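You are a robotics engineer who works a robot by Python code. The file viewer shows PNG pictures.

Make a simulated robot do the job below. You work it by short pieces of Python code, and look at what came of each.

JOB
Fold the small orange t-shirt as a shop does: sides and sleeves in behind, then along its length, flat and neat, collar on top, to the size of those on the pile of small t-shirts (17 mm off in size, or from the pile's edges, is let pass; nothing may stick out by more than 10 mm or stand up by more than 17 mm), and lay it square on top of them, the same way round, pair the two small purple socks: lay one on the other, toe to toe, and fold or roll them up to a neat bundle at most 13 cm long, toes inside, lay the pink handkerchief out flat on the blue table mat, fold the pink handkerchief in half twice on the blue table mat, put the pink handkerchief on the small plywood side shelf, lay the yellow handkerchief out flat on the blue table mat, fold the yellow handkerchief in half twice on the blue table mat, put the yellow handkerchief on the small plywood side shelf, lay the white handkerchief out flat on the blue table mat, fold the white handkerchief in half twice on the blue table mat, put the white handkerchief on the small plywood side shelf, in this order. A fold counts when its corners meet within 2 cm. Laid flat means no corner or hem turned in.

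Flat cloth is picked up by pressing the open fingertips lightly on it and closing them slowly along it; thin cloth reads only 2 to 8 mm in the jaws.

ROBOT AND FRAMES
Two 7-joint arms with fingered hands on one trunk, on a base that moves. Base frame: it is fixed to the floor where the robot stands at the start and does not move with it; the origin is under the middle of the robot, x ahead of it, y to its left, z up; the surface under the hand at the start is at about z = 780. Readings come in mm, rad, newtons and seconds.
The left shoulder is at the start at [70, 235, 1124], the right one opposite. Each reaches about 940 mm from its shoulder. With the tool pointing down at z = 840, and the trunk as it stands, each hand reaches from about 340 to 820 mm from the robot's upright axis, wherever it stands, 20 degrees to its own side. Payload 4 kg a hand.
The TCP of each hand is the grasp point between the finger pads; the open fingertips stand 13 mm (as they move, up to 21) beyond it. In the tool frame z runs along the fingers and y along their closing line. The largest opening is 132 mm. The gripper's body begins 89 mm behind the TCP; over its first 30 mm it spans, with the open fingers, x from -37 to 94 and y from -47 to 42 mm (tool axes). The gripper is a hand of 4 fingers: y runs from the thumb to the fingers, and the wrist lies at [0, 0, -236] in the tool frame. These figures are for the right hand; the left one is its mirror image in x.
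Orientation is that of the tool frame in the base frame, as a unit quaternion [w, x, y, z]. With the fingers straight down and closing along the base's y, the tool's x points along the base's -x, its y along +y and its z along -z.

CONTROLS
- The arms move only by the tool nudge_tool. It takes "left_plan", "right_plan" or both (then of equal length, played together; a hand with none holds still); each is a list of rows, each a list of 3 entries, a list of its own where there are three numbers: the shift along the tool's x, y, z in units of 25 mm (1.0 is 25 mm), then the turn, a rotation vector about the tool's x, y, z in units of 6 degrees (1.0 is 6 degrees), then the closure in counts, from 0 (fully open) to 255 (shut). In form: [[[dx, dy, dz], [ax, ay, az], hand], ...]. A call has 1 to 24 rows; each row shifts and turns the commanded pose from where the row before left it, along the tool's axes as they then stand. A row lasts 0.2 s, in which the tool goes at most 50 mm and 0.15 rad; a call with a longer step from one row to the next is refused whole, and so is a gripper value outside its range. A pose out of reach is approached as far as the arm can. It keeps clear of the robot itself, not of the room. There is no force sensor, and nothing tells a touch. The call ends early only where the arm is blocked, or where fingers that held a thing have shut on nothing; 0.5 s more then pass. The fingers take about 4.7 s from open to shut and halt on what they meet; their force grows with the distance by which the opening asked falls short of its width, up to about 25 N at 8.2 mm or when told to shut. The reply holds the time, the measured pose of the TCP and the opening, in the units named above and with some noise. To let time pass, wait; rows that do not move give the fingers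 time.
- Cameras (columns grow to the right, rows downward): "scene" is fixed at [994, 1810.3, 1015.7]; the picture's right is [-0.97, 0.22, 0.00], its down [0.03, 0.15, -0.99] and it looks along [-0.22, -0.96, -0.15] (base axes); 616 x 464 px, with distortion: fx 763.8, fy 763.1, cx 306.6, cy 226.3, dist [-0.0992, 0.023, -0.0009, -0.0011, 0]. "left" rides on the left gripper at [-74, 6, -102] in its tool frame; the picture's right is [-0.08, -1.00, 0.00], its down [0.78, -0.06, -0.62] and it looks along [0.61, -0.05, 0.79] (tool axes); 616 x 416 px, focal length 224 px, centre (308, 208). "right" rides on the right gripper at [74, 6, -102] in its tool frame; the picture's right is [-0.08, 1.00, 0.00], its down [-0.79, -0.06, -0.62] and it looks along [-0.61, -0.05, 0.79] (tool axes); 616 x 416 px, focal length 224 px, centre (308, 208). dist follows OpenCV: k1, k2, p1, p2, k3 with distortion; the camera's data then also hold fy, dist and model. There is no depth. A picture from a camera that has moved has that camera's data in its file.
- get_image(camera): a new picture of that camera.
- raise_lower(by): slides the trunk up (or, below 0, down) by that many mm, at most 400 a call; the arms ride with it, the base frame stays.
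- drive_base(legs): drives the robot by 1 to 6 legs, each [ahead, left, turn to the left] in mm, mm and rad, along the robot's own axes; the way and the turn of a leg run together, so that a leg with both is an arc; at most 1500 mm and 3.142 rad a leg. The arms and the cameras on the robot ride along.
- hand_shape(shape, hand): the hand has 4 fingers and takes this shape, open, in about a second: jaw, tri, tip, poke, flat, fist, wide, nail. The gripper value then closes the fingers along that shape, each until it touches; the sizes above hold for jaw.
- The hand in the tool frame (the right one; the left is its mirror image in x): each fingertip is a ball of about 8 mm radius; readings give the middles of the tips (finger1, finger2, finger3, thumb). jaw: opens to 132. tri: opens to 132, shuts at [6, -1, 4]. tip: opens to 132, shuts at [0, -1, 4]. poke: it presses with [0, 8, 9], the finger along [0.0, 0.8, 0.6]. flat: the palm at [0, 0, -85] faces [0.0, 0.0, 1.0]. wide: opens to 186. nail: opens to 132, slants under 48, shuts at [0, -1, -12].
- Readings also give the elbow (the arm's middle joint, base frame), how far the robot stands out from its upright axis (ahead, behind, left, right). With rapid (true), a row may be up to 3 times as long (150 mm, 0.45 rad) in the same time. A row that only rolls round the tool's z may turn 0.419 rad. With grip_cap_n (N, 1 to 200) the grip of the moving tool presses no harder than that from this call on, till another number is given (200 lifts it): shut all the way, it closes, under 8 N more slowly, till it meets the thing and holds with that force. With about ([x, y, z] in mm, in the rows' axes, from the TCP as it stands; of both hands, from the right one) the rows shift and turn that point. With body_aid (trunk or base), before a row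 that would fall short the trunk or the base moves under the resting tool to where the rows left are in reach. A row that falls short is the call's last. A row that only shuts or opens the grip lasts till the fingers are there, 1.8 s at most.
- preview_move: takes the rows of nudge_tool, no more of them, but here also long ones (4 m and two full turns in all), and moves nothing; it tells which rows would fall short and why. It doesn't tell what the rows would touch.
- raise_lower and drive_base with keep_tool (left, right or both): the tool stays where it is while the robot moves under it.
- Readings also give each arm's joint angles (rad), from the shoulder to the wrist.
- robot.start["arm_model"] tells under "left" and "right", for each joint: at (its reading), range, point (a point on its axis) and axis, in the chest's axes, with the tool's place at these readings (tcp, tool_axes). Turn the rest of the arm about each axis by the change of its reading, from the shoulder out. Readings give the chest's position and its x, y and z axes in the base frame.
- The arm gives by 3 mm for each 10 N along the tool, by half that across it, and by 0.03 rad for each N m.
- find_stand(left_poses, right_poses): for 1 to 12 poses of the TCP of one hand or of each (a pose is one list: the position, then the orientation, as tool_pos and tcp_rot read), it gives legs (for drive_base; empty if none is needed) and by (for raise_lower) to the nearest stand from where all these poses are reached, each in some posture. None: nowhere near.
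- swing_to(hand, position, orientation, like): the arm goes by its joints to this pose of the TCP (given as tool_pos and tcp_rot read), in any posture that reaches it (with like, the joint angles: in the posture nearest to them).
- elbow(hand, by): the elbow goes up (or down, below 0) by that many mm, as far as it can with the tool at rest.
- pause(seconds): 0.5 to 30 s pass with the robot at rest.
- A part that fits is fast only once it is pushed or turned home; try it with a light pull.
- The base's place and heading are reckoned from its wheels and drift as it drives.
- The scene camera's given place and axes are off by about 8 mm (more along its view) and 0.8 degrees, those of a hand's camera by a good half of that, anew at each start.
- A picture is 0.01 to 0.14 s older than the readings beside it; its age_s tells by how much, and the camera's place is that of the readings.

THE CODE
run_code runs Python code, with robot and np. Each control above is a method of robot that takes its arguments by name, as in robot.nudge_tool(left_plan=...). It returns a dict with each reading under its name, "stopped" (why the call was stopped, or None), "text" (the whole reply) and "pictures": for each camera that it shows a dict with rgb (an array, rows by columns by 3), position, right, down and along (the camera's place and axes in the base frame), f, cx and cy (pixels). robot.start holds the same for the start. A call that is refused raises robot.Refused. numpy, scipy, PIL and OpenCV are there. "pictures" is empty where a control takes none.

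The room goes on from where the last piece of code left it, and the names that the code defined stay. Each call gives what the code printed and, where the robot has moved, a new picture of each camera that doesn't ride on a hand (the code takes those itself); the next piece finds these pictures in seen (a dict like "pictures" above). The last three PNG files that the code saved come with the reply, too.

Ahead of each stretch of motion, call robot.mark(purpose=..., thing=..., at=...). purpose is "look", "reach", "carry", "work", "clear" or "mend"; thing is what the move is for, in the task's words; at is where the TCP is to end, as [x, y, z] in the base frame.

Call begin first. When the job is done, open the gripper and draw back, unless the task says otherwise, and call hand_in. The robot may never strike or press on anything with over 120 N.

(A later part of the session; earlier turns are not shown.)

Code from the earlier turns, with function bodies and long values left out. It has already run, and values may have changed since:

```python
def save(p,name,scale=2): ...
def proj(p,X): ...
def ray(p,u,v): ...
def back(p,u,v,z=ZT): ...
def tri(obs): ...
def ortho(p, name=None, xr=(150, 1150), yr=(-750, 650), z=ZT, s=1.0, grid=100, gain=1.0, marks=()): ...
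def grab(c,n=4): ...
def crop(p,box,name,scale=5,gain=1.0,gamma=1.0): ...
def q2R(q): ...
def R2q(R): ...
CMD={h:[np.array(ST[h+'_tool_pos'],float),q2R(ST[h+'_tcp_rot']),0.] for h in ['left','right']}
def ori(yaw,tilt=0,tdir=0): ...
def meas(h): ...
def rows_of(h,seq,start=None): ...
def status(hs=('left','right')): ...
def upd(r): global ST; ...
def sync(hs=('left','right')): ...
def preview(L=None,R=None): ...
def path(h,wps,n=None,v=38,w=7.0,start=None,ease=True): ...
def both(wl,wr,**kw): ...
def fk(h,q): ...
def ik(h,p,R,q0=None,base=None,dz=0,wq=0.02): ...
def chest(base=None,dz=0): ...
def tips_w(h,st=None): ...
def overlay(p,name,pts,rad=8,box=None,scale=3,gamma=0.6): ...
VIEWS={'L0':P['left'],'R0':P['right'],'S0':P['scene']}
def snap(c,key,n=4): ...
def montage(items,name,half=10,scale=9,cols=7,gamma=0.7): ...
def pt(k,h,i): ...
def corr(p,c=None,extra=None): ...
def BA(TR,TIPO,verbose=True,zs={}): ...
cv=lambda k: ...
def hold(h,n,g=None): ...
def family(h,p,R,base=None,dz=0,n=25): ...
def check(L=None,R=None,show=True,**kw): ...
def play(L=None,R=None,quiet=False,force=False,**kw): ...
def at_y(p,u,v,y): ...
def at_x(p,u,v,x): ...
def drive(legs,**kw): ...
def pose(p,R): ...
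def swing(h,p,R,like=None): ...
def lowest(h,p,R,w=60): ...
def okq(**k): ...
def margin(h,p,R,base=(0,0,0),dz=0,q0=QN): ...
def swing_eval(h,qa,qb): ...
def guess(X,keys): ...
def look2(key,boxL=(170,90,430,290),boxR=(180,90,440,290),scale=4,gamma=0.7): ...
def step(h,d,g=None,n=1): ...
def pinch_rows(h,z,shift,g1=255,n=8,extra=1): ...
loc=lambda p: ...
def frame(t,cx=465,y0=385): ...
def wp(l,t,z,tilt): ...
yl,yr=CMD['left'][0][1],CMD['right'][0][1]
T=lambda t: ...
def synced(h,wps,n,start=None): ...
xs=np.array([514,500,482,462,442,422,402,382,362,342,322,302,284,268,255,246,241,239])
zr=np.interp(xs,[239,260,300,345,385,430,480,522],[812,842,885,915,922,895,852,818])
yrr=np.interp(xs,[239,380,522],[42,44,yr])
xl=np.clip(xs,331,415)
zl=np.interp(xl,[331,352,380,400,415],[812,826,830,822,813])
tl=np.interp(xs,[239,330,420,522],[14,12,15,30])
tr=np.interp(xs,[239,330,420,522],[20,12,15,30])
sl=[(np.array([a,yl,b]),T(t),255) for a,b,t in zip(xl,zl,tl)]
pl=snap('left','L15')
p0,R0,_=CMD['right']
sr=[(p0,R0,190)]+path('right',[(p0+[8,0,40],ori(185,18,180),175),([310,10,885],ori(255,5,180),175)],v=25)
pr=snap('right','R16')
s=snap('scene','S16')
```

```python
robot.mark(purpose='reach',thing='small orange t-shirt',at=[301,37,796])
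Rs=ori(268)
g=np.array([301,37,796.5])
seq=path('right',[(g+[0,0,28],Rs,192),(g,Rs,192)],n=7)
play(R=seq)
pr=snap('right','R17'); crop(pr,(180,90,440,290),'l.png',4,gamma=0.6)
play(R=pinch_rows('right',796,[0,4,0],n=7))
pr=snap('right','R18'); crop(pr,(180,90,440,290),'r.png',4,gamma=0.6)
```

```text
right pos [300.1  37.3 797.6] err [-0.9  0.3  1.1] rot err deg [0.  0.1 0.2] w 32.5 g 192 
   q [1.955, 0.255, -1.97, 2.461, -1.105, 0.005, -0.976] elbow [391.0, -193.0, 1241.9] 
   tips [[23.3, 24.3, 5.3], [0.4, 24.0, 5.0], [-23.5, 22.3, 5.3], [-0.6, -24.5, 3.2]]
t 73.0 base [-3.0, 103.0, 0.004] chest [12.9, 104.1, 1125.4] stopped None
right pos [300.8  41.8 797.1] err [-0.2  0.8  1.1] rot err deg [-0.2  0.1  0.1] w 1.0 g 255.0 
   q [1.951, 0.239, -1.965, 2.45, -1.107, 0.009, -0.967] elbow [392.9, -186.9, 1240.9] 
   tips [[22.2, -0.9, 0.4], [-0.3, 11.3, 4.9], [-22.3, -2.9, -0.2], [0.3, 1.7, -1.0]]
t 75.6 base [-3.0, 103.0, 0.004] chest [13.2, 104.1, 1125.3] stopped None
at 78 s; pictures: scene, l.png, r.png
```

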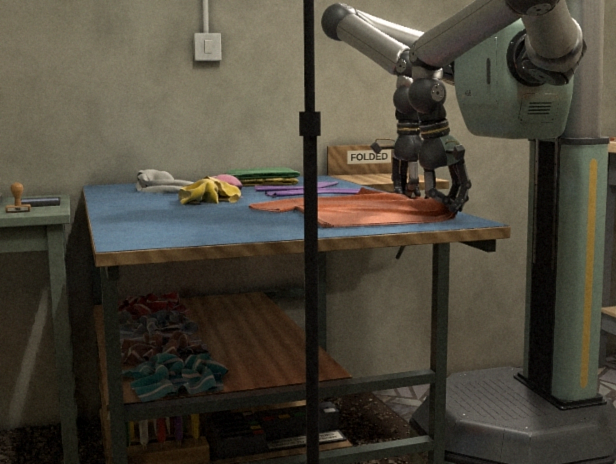

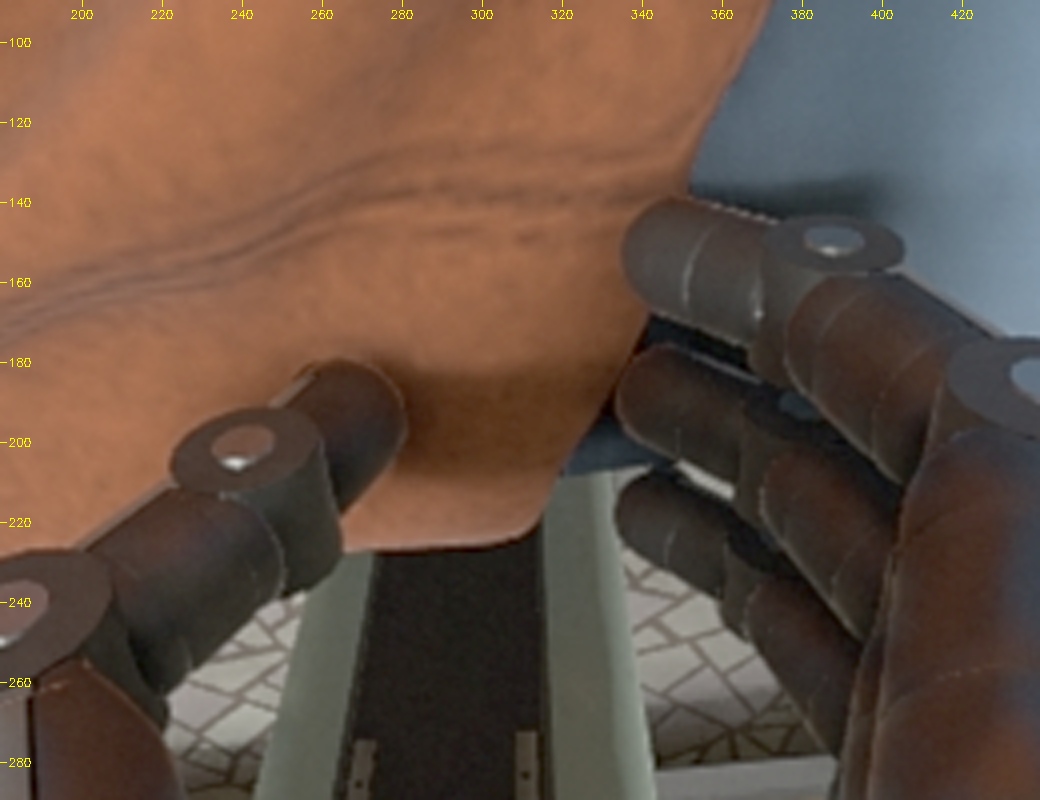

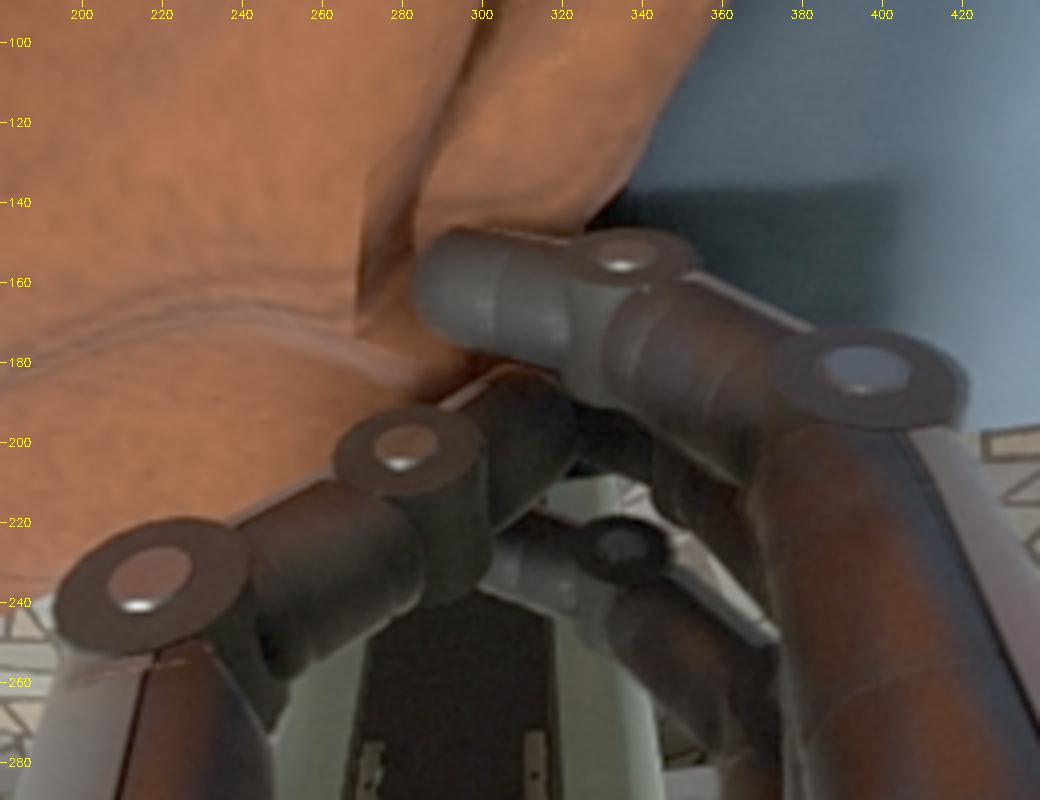

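```python
robot.mark(purpose='mend',thing='small orange t-shirt',at=[290,15,812])
play(R=step('right',[-3,-8,18],n=3))
pr=snap('right','R19'); save(pr,'r.png'); s=snap('scene','S19'); crop(s,(330,150,480,240),'s.png',8,gamma=0.8)
```

```text
right pos [298.1  33.7 813.9] err [ 0.1  0.7 -0.1] rot err deg [-0.1  0.1  0.1] w 0.0 g 255.0 
   q [1.991, 0.279, -1.934, 2.491, -1.114, 0.056, -0.956] elbow [384.9, -200.0, 1254.1] 
   tips [[22.4, -5.1, 0.5], [0.6, 11.3, 5.7], [-23.2, -6.0, 0.5], [0.0, 3.7, -1.7]]
t 79.5 base [-3.0, 103.0, 0.004] chest [13.4, 103.8, 1125.2] stopped None
at 84 s; pictures: scene, r.png, s.png
```

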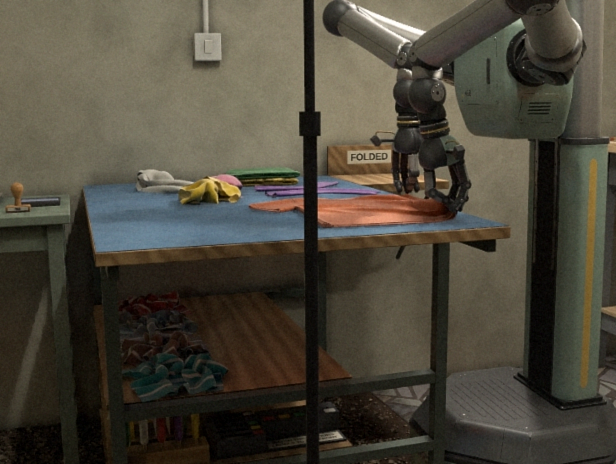

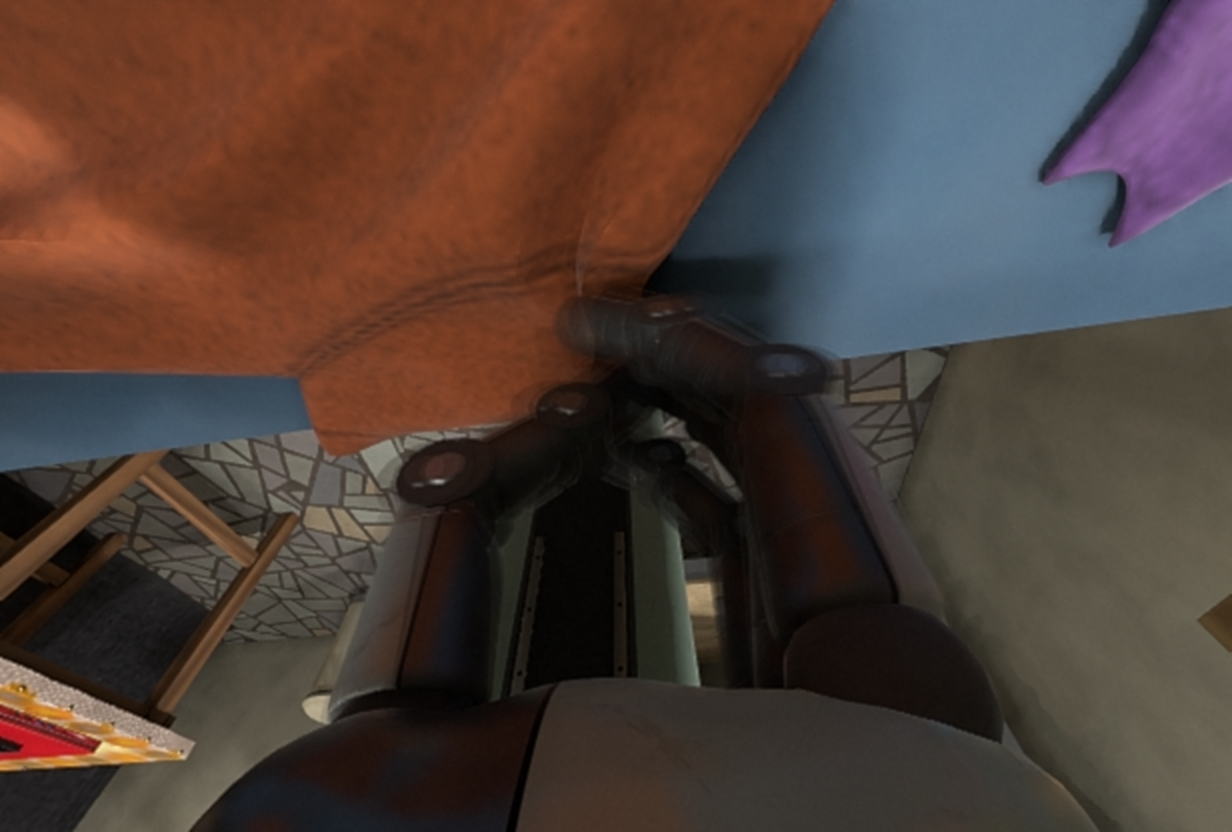

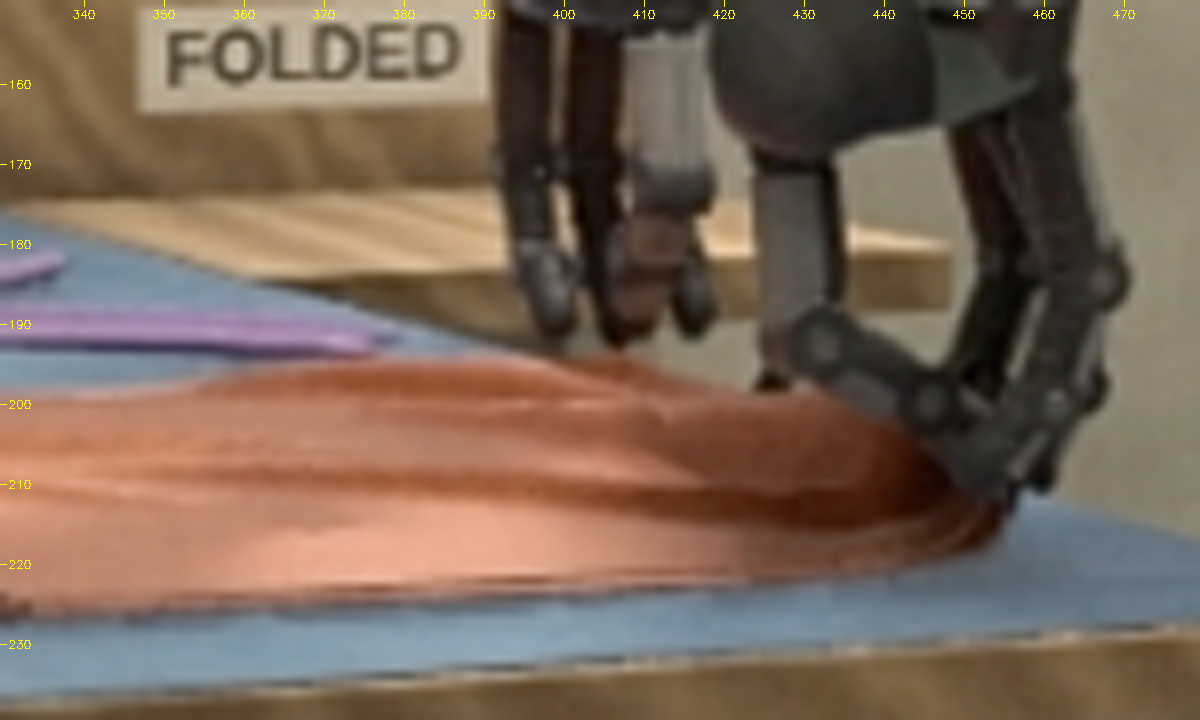

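```python
status()
pr=snap('right','R20',1); save(pr,'r.png')
ortho(cv('R20'),'c.png',z=790,xr=(220,450),yr=(-130,250),s=3.5,grid=50,gain=1.4)
```

```text
left pos [331.1 364.1 812. ] err [0.1 0.2 0. ] rot err deg [-0.  -0.4 -0.2] w 0.0 g 255 
   q [2.124, 0.929, -2.258, 2.37, -1.239, 0.284, -0.243] elbow [273.1, 602.1, 1227.0] 
   tips [[-22.6, -5.9, 0.7], [1.0, 15.7, 7.6], [23.4, -5.1, 0.3], [0.2, 0.6, -1.1]]
right pos [298.1  33.7 813.9] err [ 0.1  0.7 -0.1] rot err deg [-0.1  0.1  0.1] w 0.0 g 255.0 
   q [1.991, 0.279, -1.934, 2.491, -1.114, 0.056, -0.956] elbow [384.9, -200.0, 1254.1] 
   tips [[22.4, -5.1, 0.5], [0.6, 11.3, 5.7], [-23.2, -6.0, 0.5], [0.0, 3.7, -1.7]]
t 79.5 base [-3.0, 103.0, 0.004] chest [13.4, 103.8, 1125.2] stopped None
at 87 s; pictures: r.png, c.png
```

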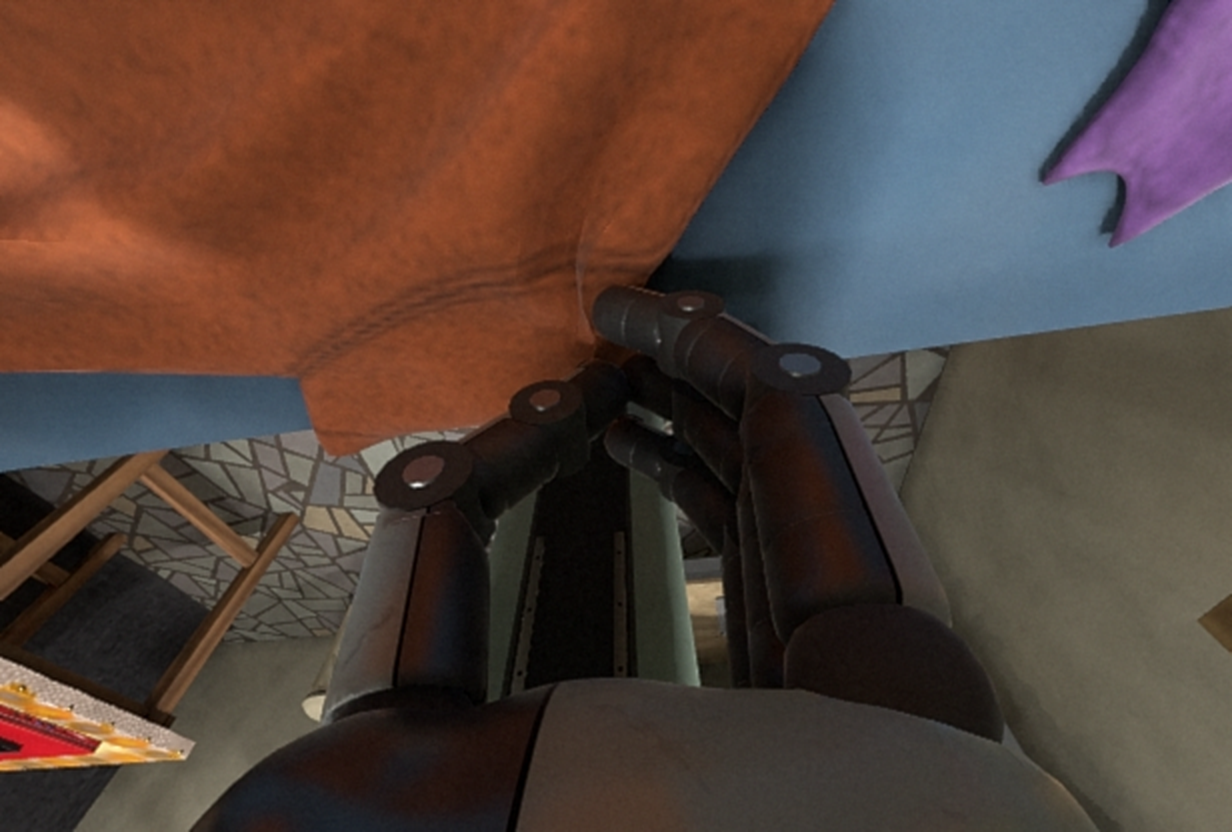

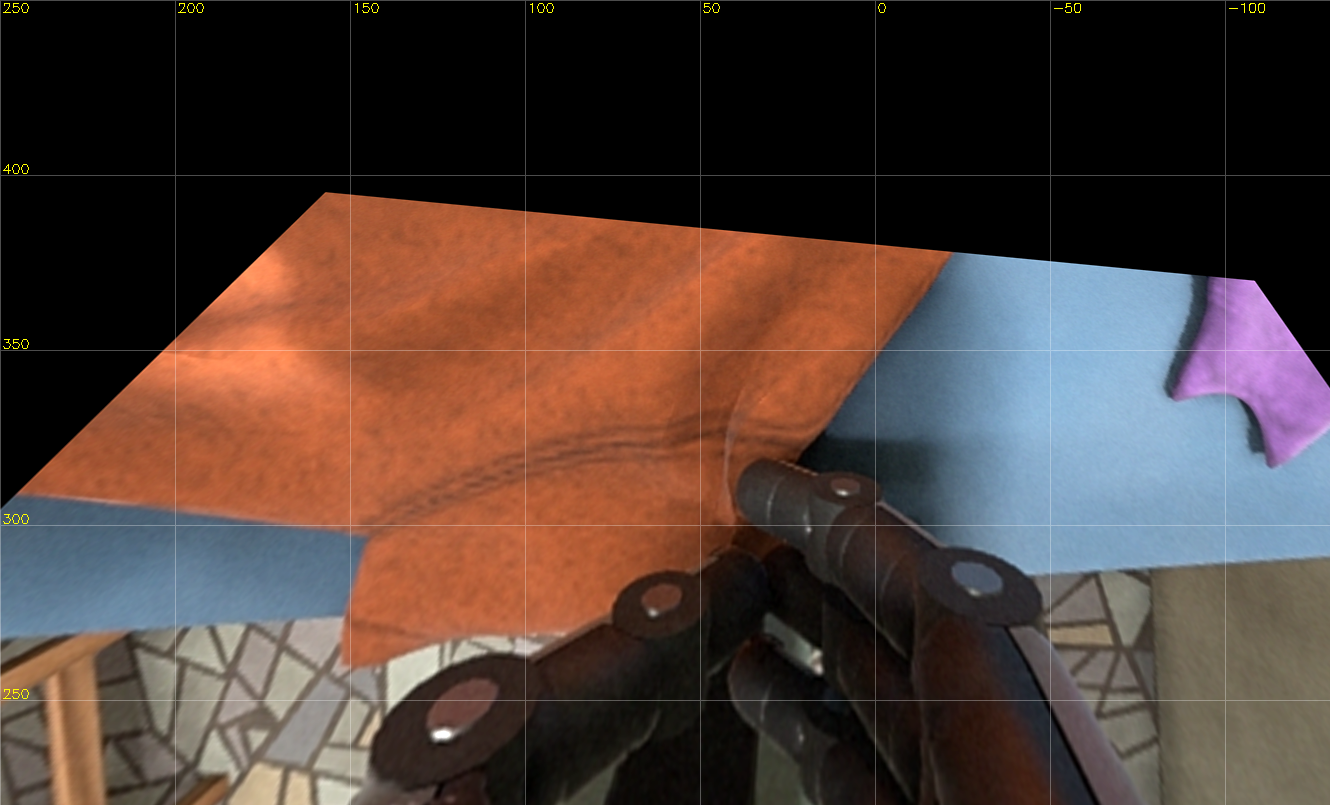

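```python
robot.mark(purpose='mend',thing='small orange t-shirt',at=[315,45,796])
Rs=ori(238)
seq=path('right',[([313,42,818],Rs,172)],n=7)
play(R=seq+[seq[-1]])
pr=snap('right','R21',2); crop(pr,(140,60,460,300),'r.png',4,gamma=0.6)
ortho(cv('R21'),'c.png',z=788,xr=(240,420),yr=(-80,180),s=4,grid=20,gain=1.6,marks=tips_w('right'))
```

```text
right pos [312.8  42.7 818.2] err [-0.2  0.7  0.2] rot err deg [ 0.   0.  -0.2] w 44.1 g 172 
   q [1.99, 0.279, -1.918, 2.44, -1.129, 0.084, -0.471] elbow [385.0, -201.1, 1253.1] 
   tips [[22.8, 28.8, 5.1], [0.2, 30.1, 5.9], [-22.8, 28.5, 4.7], [0.6, -31.6, 2.5]]
t 89.9 base [-3.0, 103.0, 0.004] chest [13.4, 104.1, 1124.9] stopped None
at 91 s; pictures: scene, r.png, c.png
```

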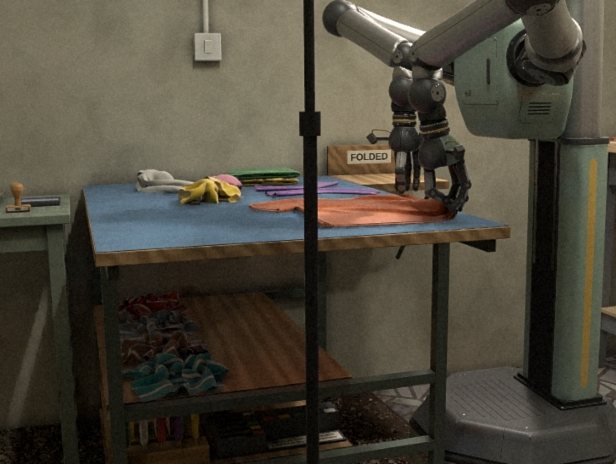

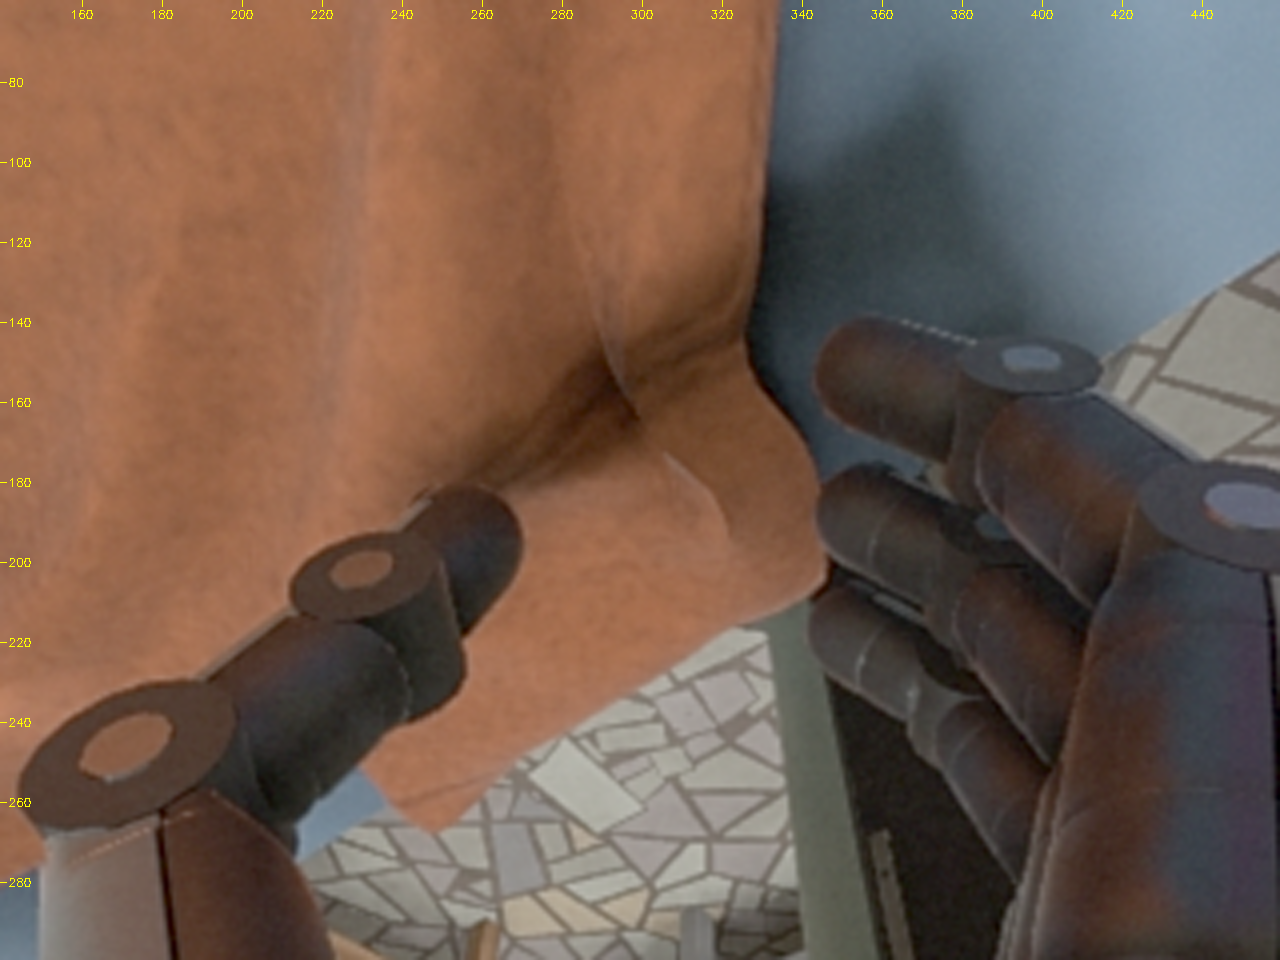

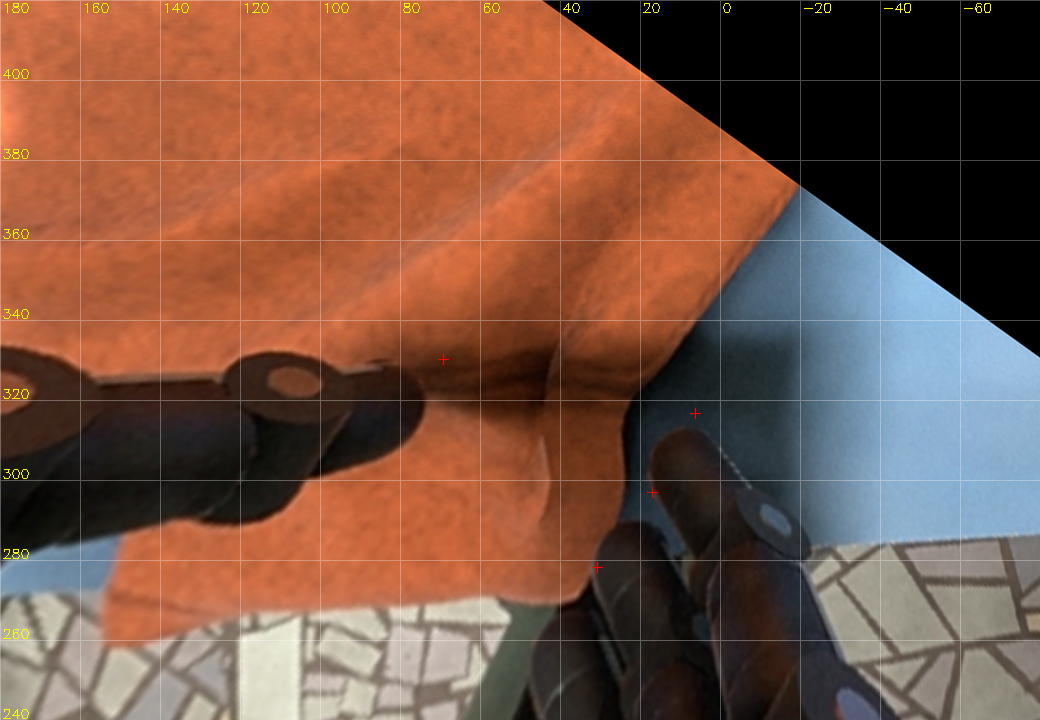

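```python
g=np.array([312.5,40,795.5])
inw=-Rs.apply([0,1,0])
seq=path('right',[(g,Rs,172)],n=3)
play(R=seq,quiet=True)
play(R=pinch_rows('right',795.7,inw*17,n=9))
pr=snap('right','R22',2); crop(pr,(180,90,440,290),'r.png',4,gamma=0.6)
```

```text
right pos [321.1  54.4 797.1] err [-0.4 -0.   1.4] rot err deg [-0.2  0.1 -0. ] w 4.2 g 255.0 
   q [1.932, 0.234, -1.95, 2.372, -1.127, 0.037, -0.503] elbow [395.2, -186.1, 1234.9] 
   tips [[22.7, 0.6, 0.8], [0.1, 15.1, 6.0], [-22.9, -0.9, -0.1], [-0.3, 0.5, -2.1]]
t 98.7 base [-3.0, 102.9, 0.004] chest [13.2, 103.9, 1124.9] stopped None
at 100 s; pictures: scene, r.png
```

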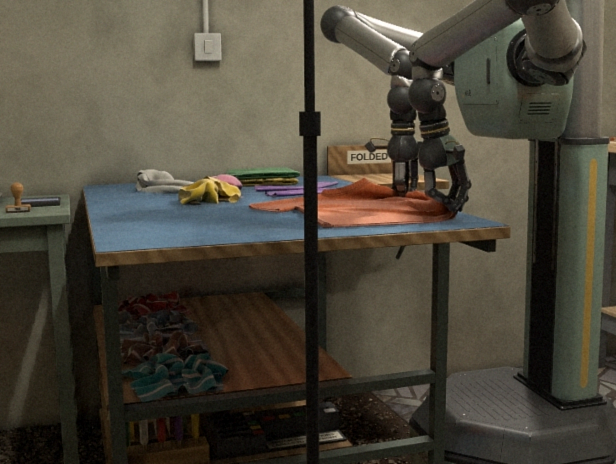

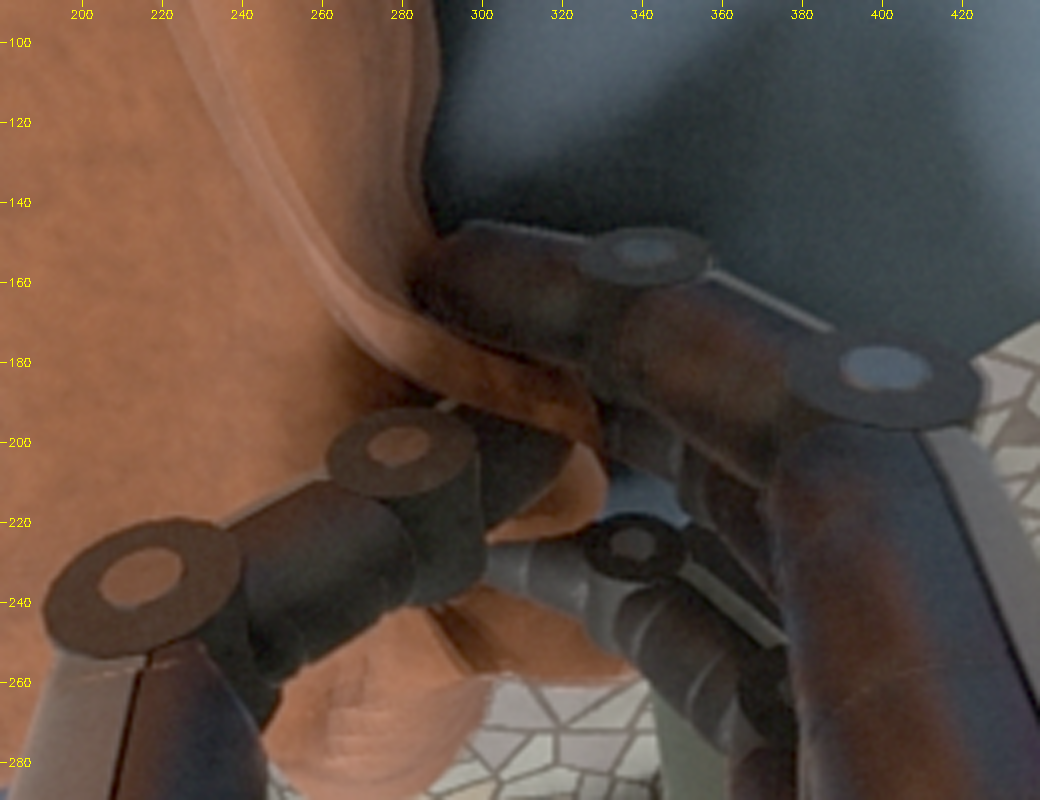

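```python
robot.mark(purpose='mend',thing='small orange t-shirt',at=[303,24,812])
sl,sr=both([([326,365,814],T(16),255),([321,366,812],T(17),255)],[([316,42,812],ori(238,6,180),255),([303,24,812],ori(238,12,180),255)],n=6)
play(L=sl,R=sr)
pl=snap('left','L23',2); pr=snap('right','R23',2); save(pl,'l.png'); save(pr,'r.png'); s=snap('scene','S23'); crop(s,(230,150,480,250),'s.png',6,gamma=0.8)
```

```text
left pos [321.2 366.  812.3] err [0.2 0.  0.3] rot err deg [ 0.  -0.3 -0.4] w 0.0 g 255 
   q [2.115, 0.927, -2.262, 2.36, -1.251, 0.33, -0.257] elbow [275.1, 601.0, 1224.9] 
   tips [[-22.6, -5.9, 0.7], [1.0, 15.7, 7.6], [23.4, -5.1, 0.3], [0.2, 0.6, -1.1]]
right pos [302.6  24.9 812.5] err [-0.4  0.9  0.5] rot err deg [ 0.1  0.1 -0. ] w 0.0 g 255 
   q [1.941, 0.394, -1.96, 2.354, -1.091, 0.264, -0.663] elbow [382.0, -240.1, 1232.8] 
   tips [[22.7, -3.9, -0.3], [-0.1, 14.6, 7.0], [-23.6, -3.9, 0.0], [0.1, 0.9, -2.0]]
t 101.3 base [-3.0, 103.0, 0.004] chest [13.5, 103.9, 1125.2] stopped None
at 101 s; pictures: scene, l.png, r.png, s.png
```

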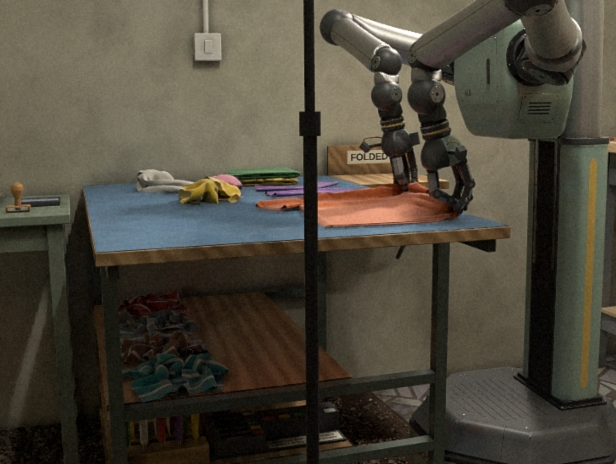

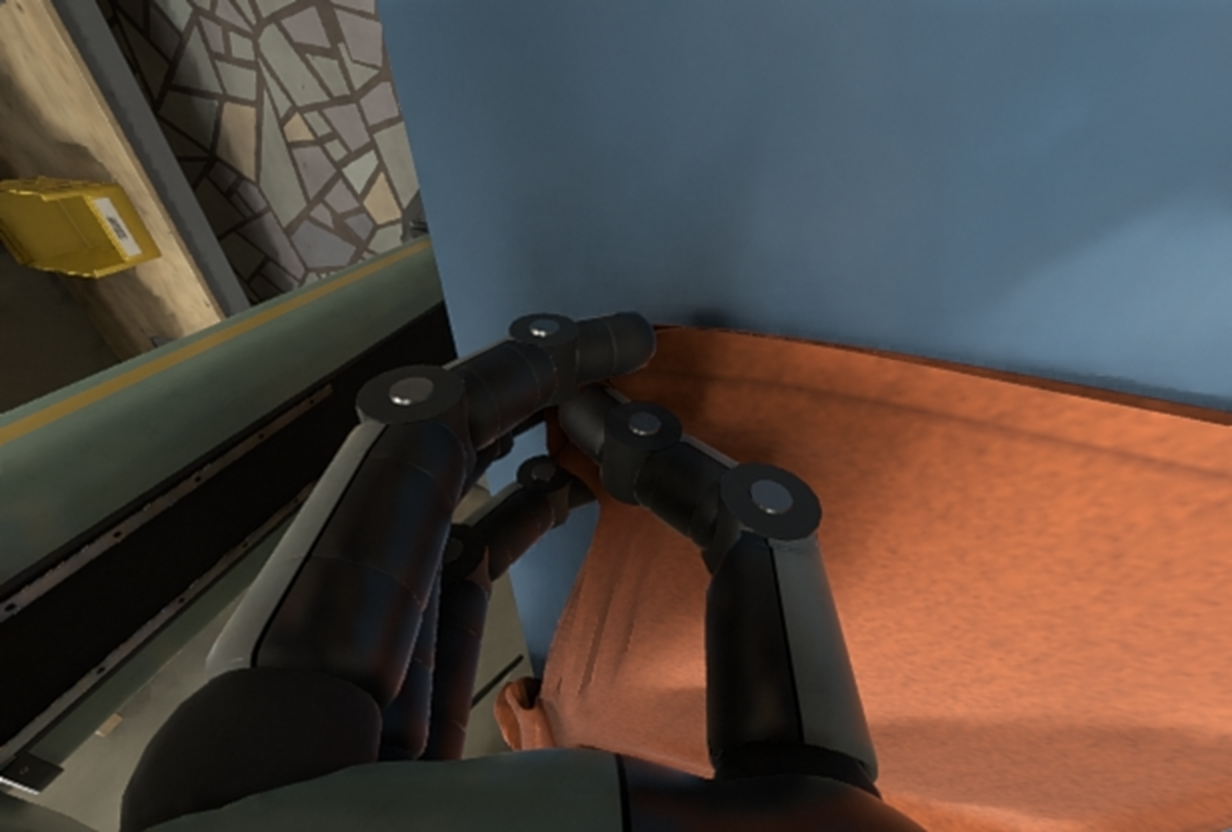

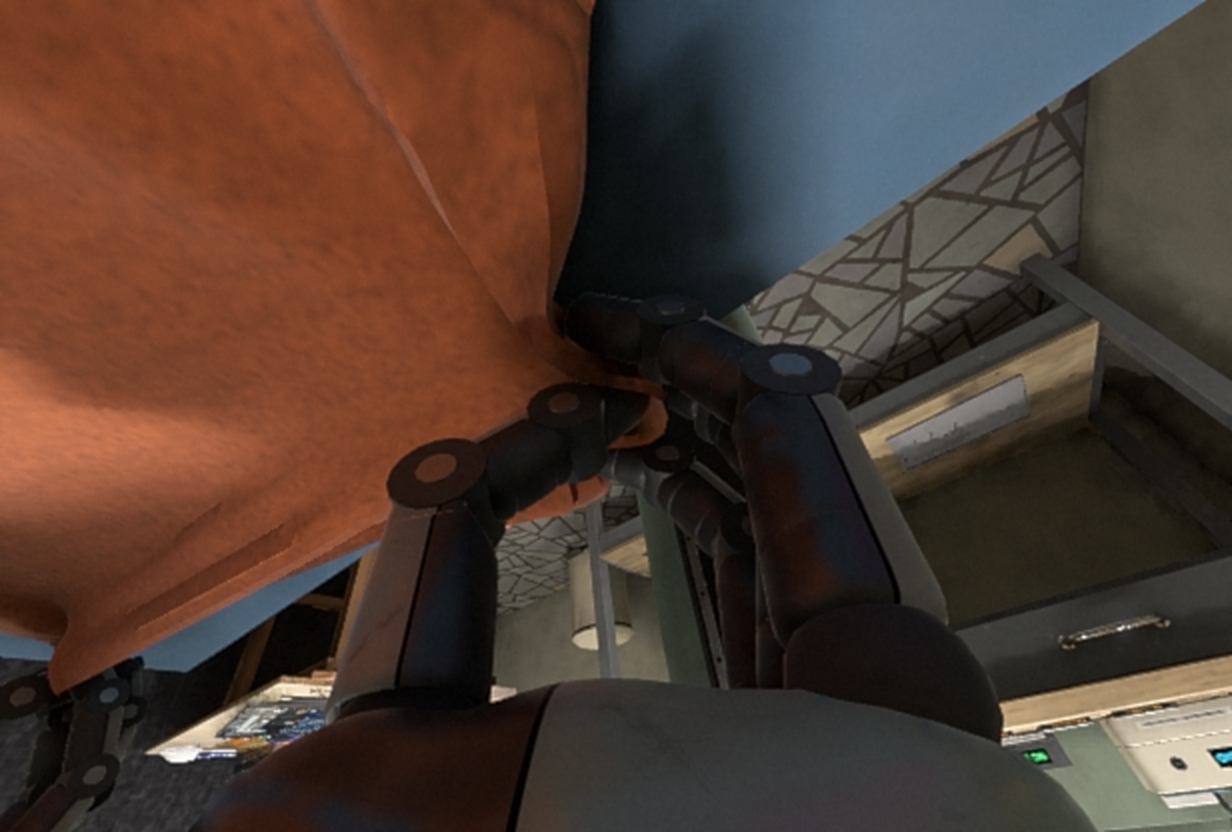

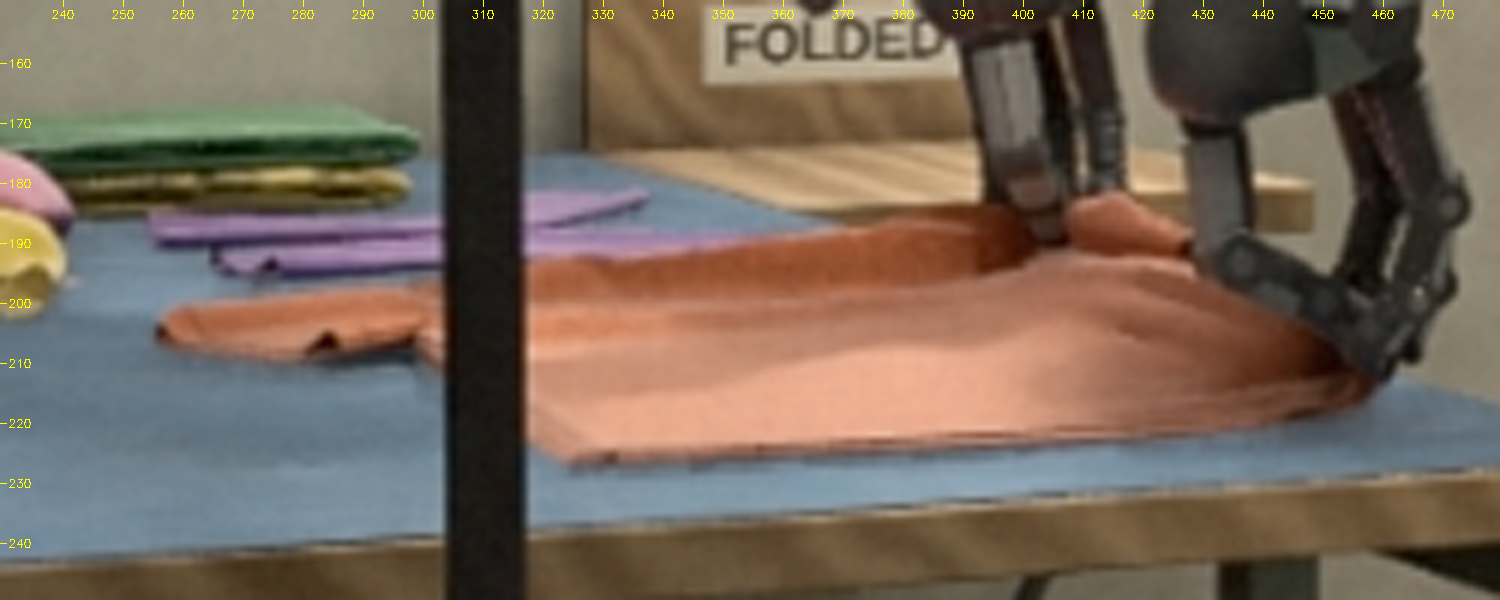

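```python
robot.mark(purpose='mend',thing='small orange t-shirt',at=[340,20,900])
p0=np.array([305,24,797.]); Rs=ori(240); outw=Rs.apply([0,1,0])
seq=path('right',[(p0,Rs,255)],n=3)
for i in range(1,12): seq.append((p0+outw*i*2.4,Rs,255-9.5*i))
seq.append(seq[-1])
e=seq[-1]
seq+=path('right',[(e[0]+[5,0,35],Rs,150),([345,15,905],ori(190),160)],start=e,n=9)
play(R=seq)
pr=snap('right','R24',2); save(pr,'r.png'); s=snap('scene','S24'); crop(s,(230,150,480,250),'s.png',6,gamma=0.8)
ortho(cv('R24'),'c.png',z=788,xr=(220,720),yr=(-130,450),s=2.2,grid=50,gain=1.3)
```

```text
right hand would fall short: row 16, 17 (row 16: joint 4, 5 at its end (1 is at the shoulder); short by 21.0 mm and 0.0 rad; another posture of the arm reaches the last pose; with body_aid the robot looks for a place from which the rows are in reach)
Traceback (most recent call last):
  File "code49", line 9, in <module>
    play(R=seq)
    ~~~~^^^^^^^
  File "code12", line 16, in play
    raise RuntimeError('not run: preview fails at chunk %d'%i)
RuntimeError: not run: preview fails at chunk 0
at 101 s; pictures: scene
```

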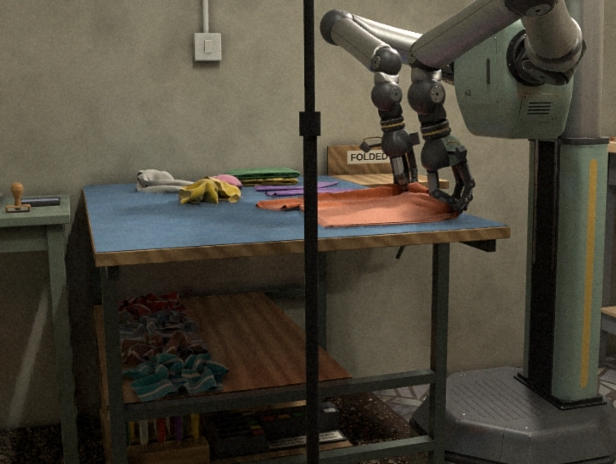

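```python
seq=path('right',[(p0,Rs,255)],n=3)
for i in range(1,11): seq.append((p0+outw*i*2.4,Rs,255-9.8*i))
seq.append(seq[-1])
e=seq[-1]
seq+=path('right',[(e[0]+[10,0,28],ori(236,8,180),157),([360,10,900],ori(190,5,180),160)],start=e,n=10)
play(R=seq)
pr=snap('right','R24',2); save(pr,'r.png'); s=snap('scene','S24'); crop(s,(230,150,480,250),'s.png',6,gamma=0.8)
ortho(cv('R24'),'c.png',z=788,xr=(220,720),yr=(-130,450),s=2.2,grid=50,gain=1.3)
```

```text
right pos [360.4  10.5 899.7] err [ 0.4  0.5 -0.3] rot err deg [ 0.   0.  -0.1] w 49.3 g 160 
   q [2.133, 0.49, -1.847, 2.318, -1.211, 0.433, 0.084] elbow [344.0, -269.8, 1287.9] 
   tips [[22.9, 31.5, 4.7], [-0.4, 32.1, 5.4], [-23.1, 32.0, 5.2], [-0.1, -33.9, 3.0]]
t 106.7 base [-3.0, 103.0, 0.004] chest [13.5, 103.6, 1125.5] stopped None
at 110 s; pictures: scene, r.png, s.png, c.png
```

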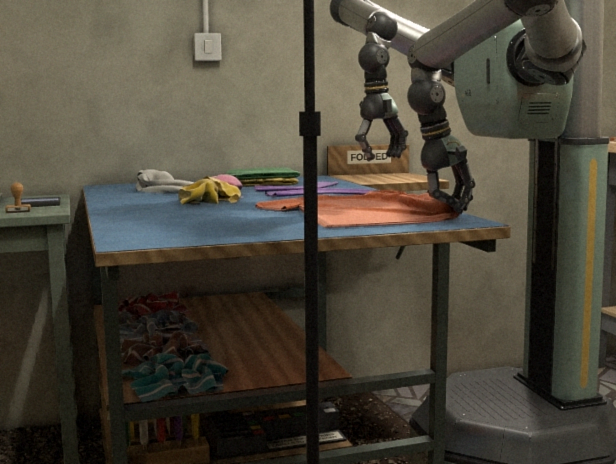

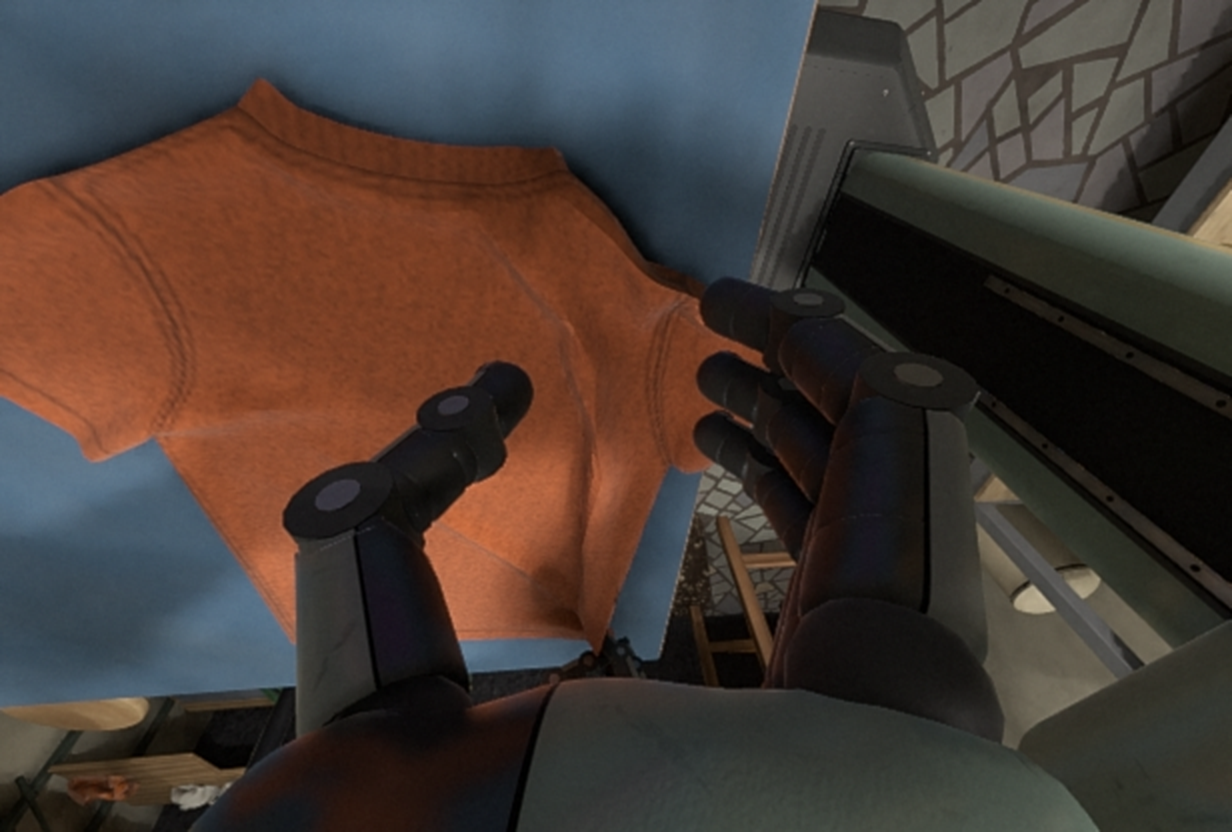

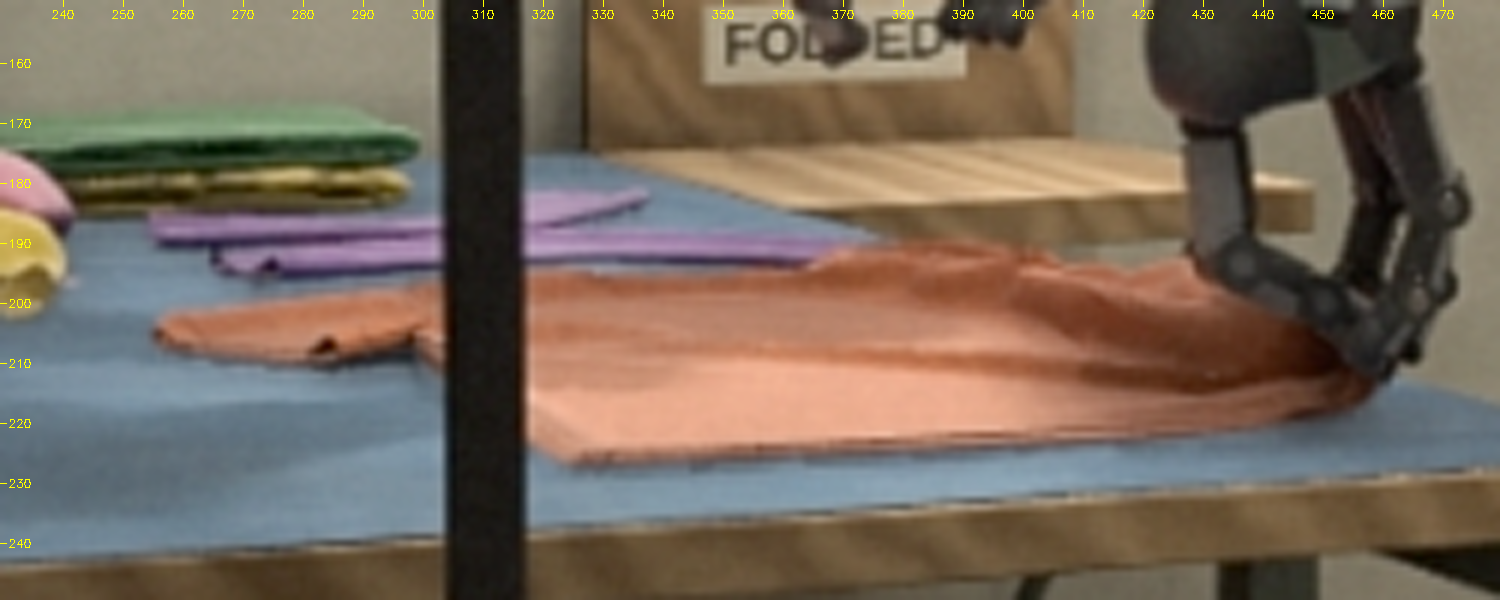

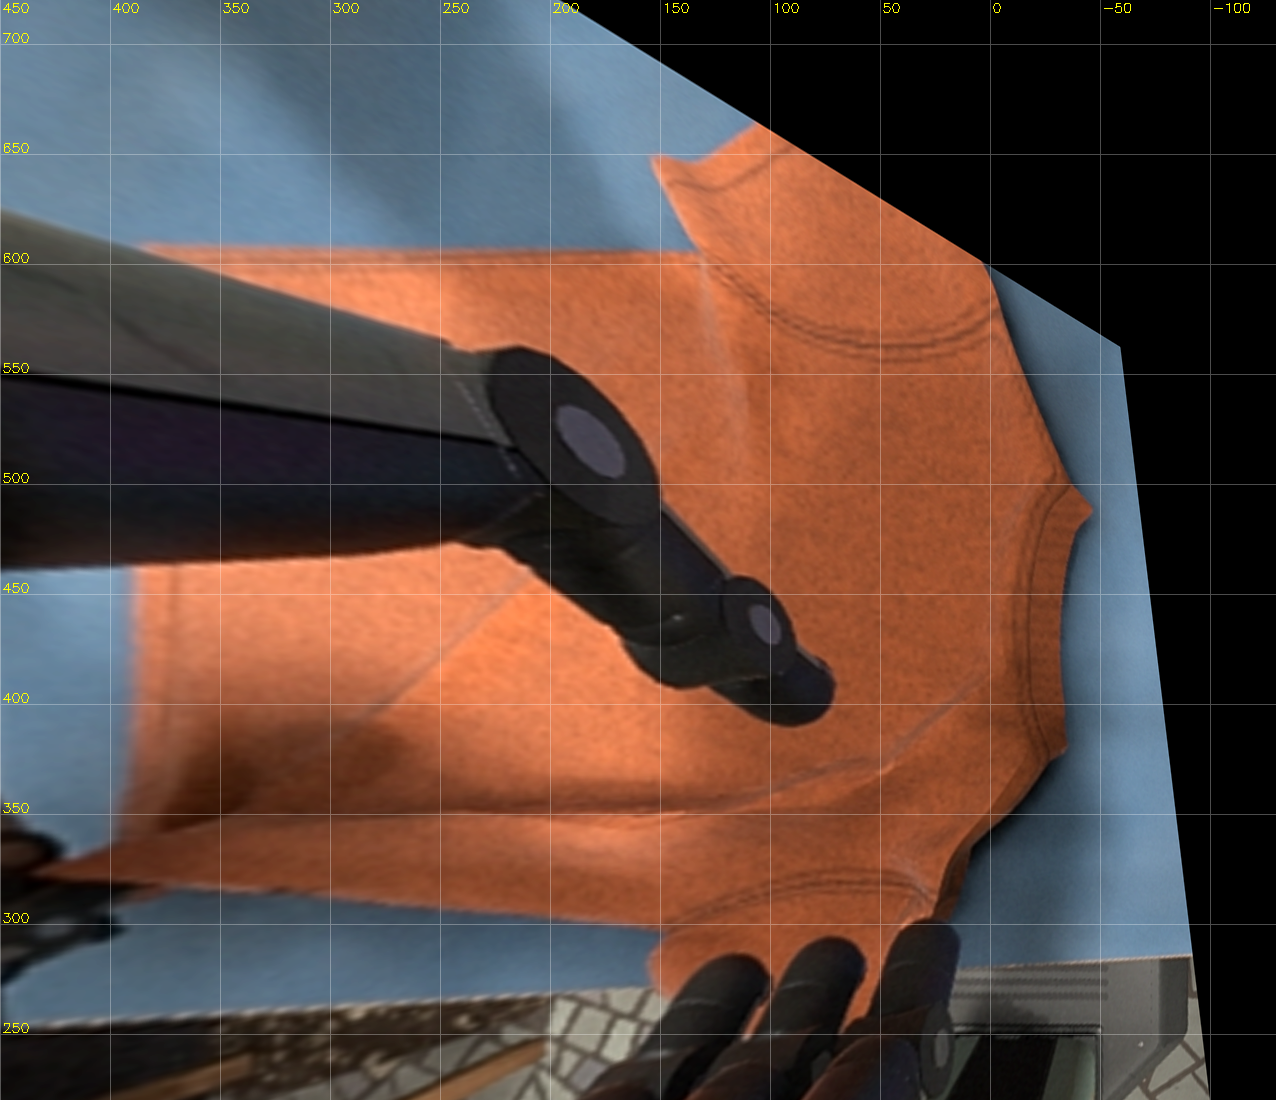

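```python
robot.mark(purpose='reach',thing='small orange t-shirt',at=[293,54,796])
Rs=ori(180); g=np.array([293,55,796.])
seq=path('right',[(g+[12,-3,35],ori(182,4,180),170),(g,Rs,170)],n=8)
play(R=seq)
pr=snap('right','R25',2); crop(pr,(180,90,440,290),'l.png',4,gamma=0.6)
```

```text
right pos [292.9  56.7 797.1] err [-0.1  1.7  1.1] rot err deg [ 0.2 -0.1  0. ] w 44.1 g 170 
   q [1.913, 0.201, -1.913, 2.445, -1.147, 0.002, 0.616] elbow [397.9, -173.2, 1230.1] 
   tips [[22.6, 29.6, 4.9], [-0.8, 30.7, 5.2], [-22.7, 30.4, 5.9], [-0.4, -32.4, 2.6]]
t 112.8 base [-3.0, 103.0, 0.004] chest [13.3, 104.1, 1124.6] stopped None
at 113 s; pictures: scene, l.png
```

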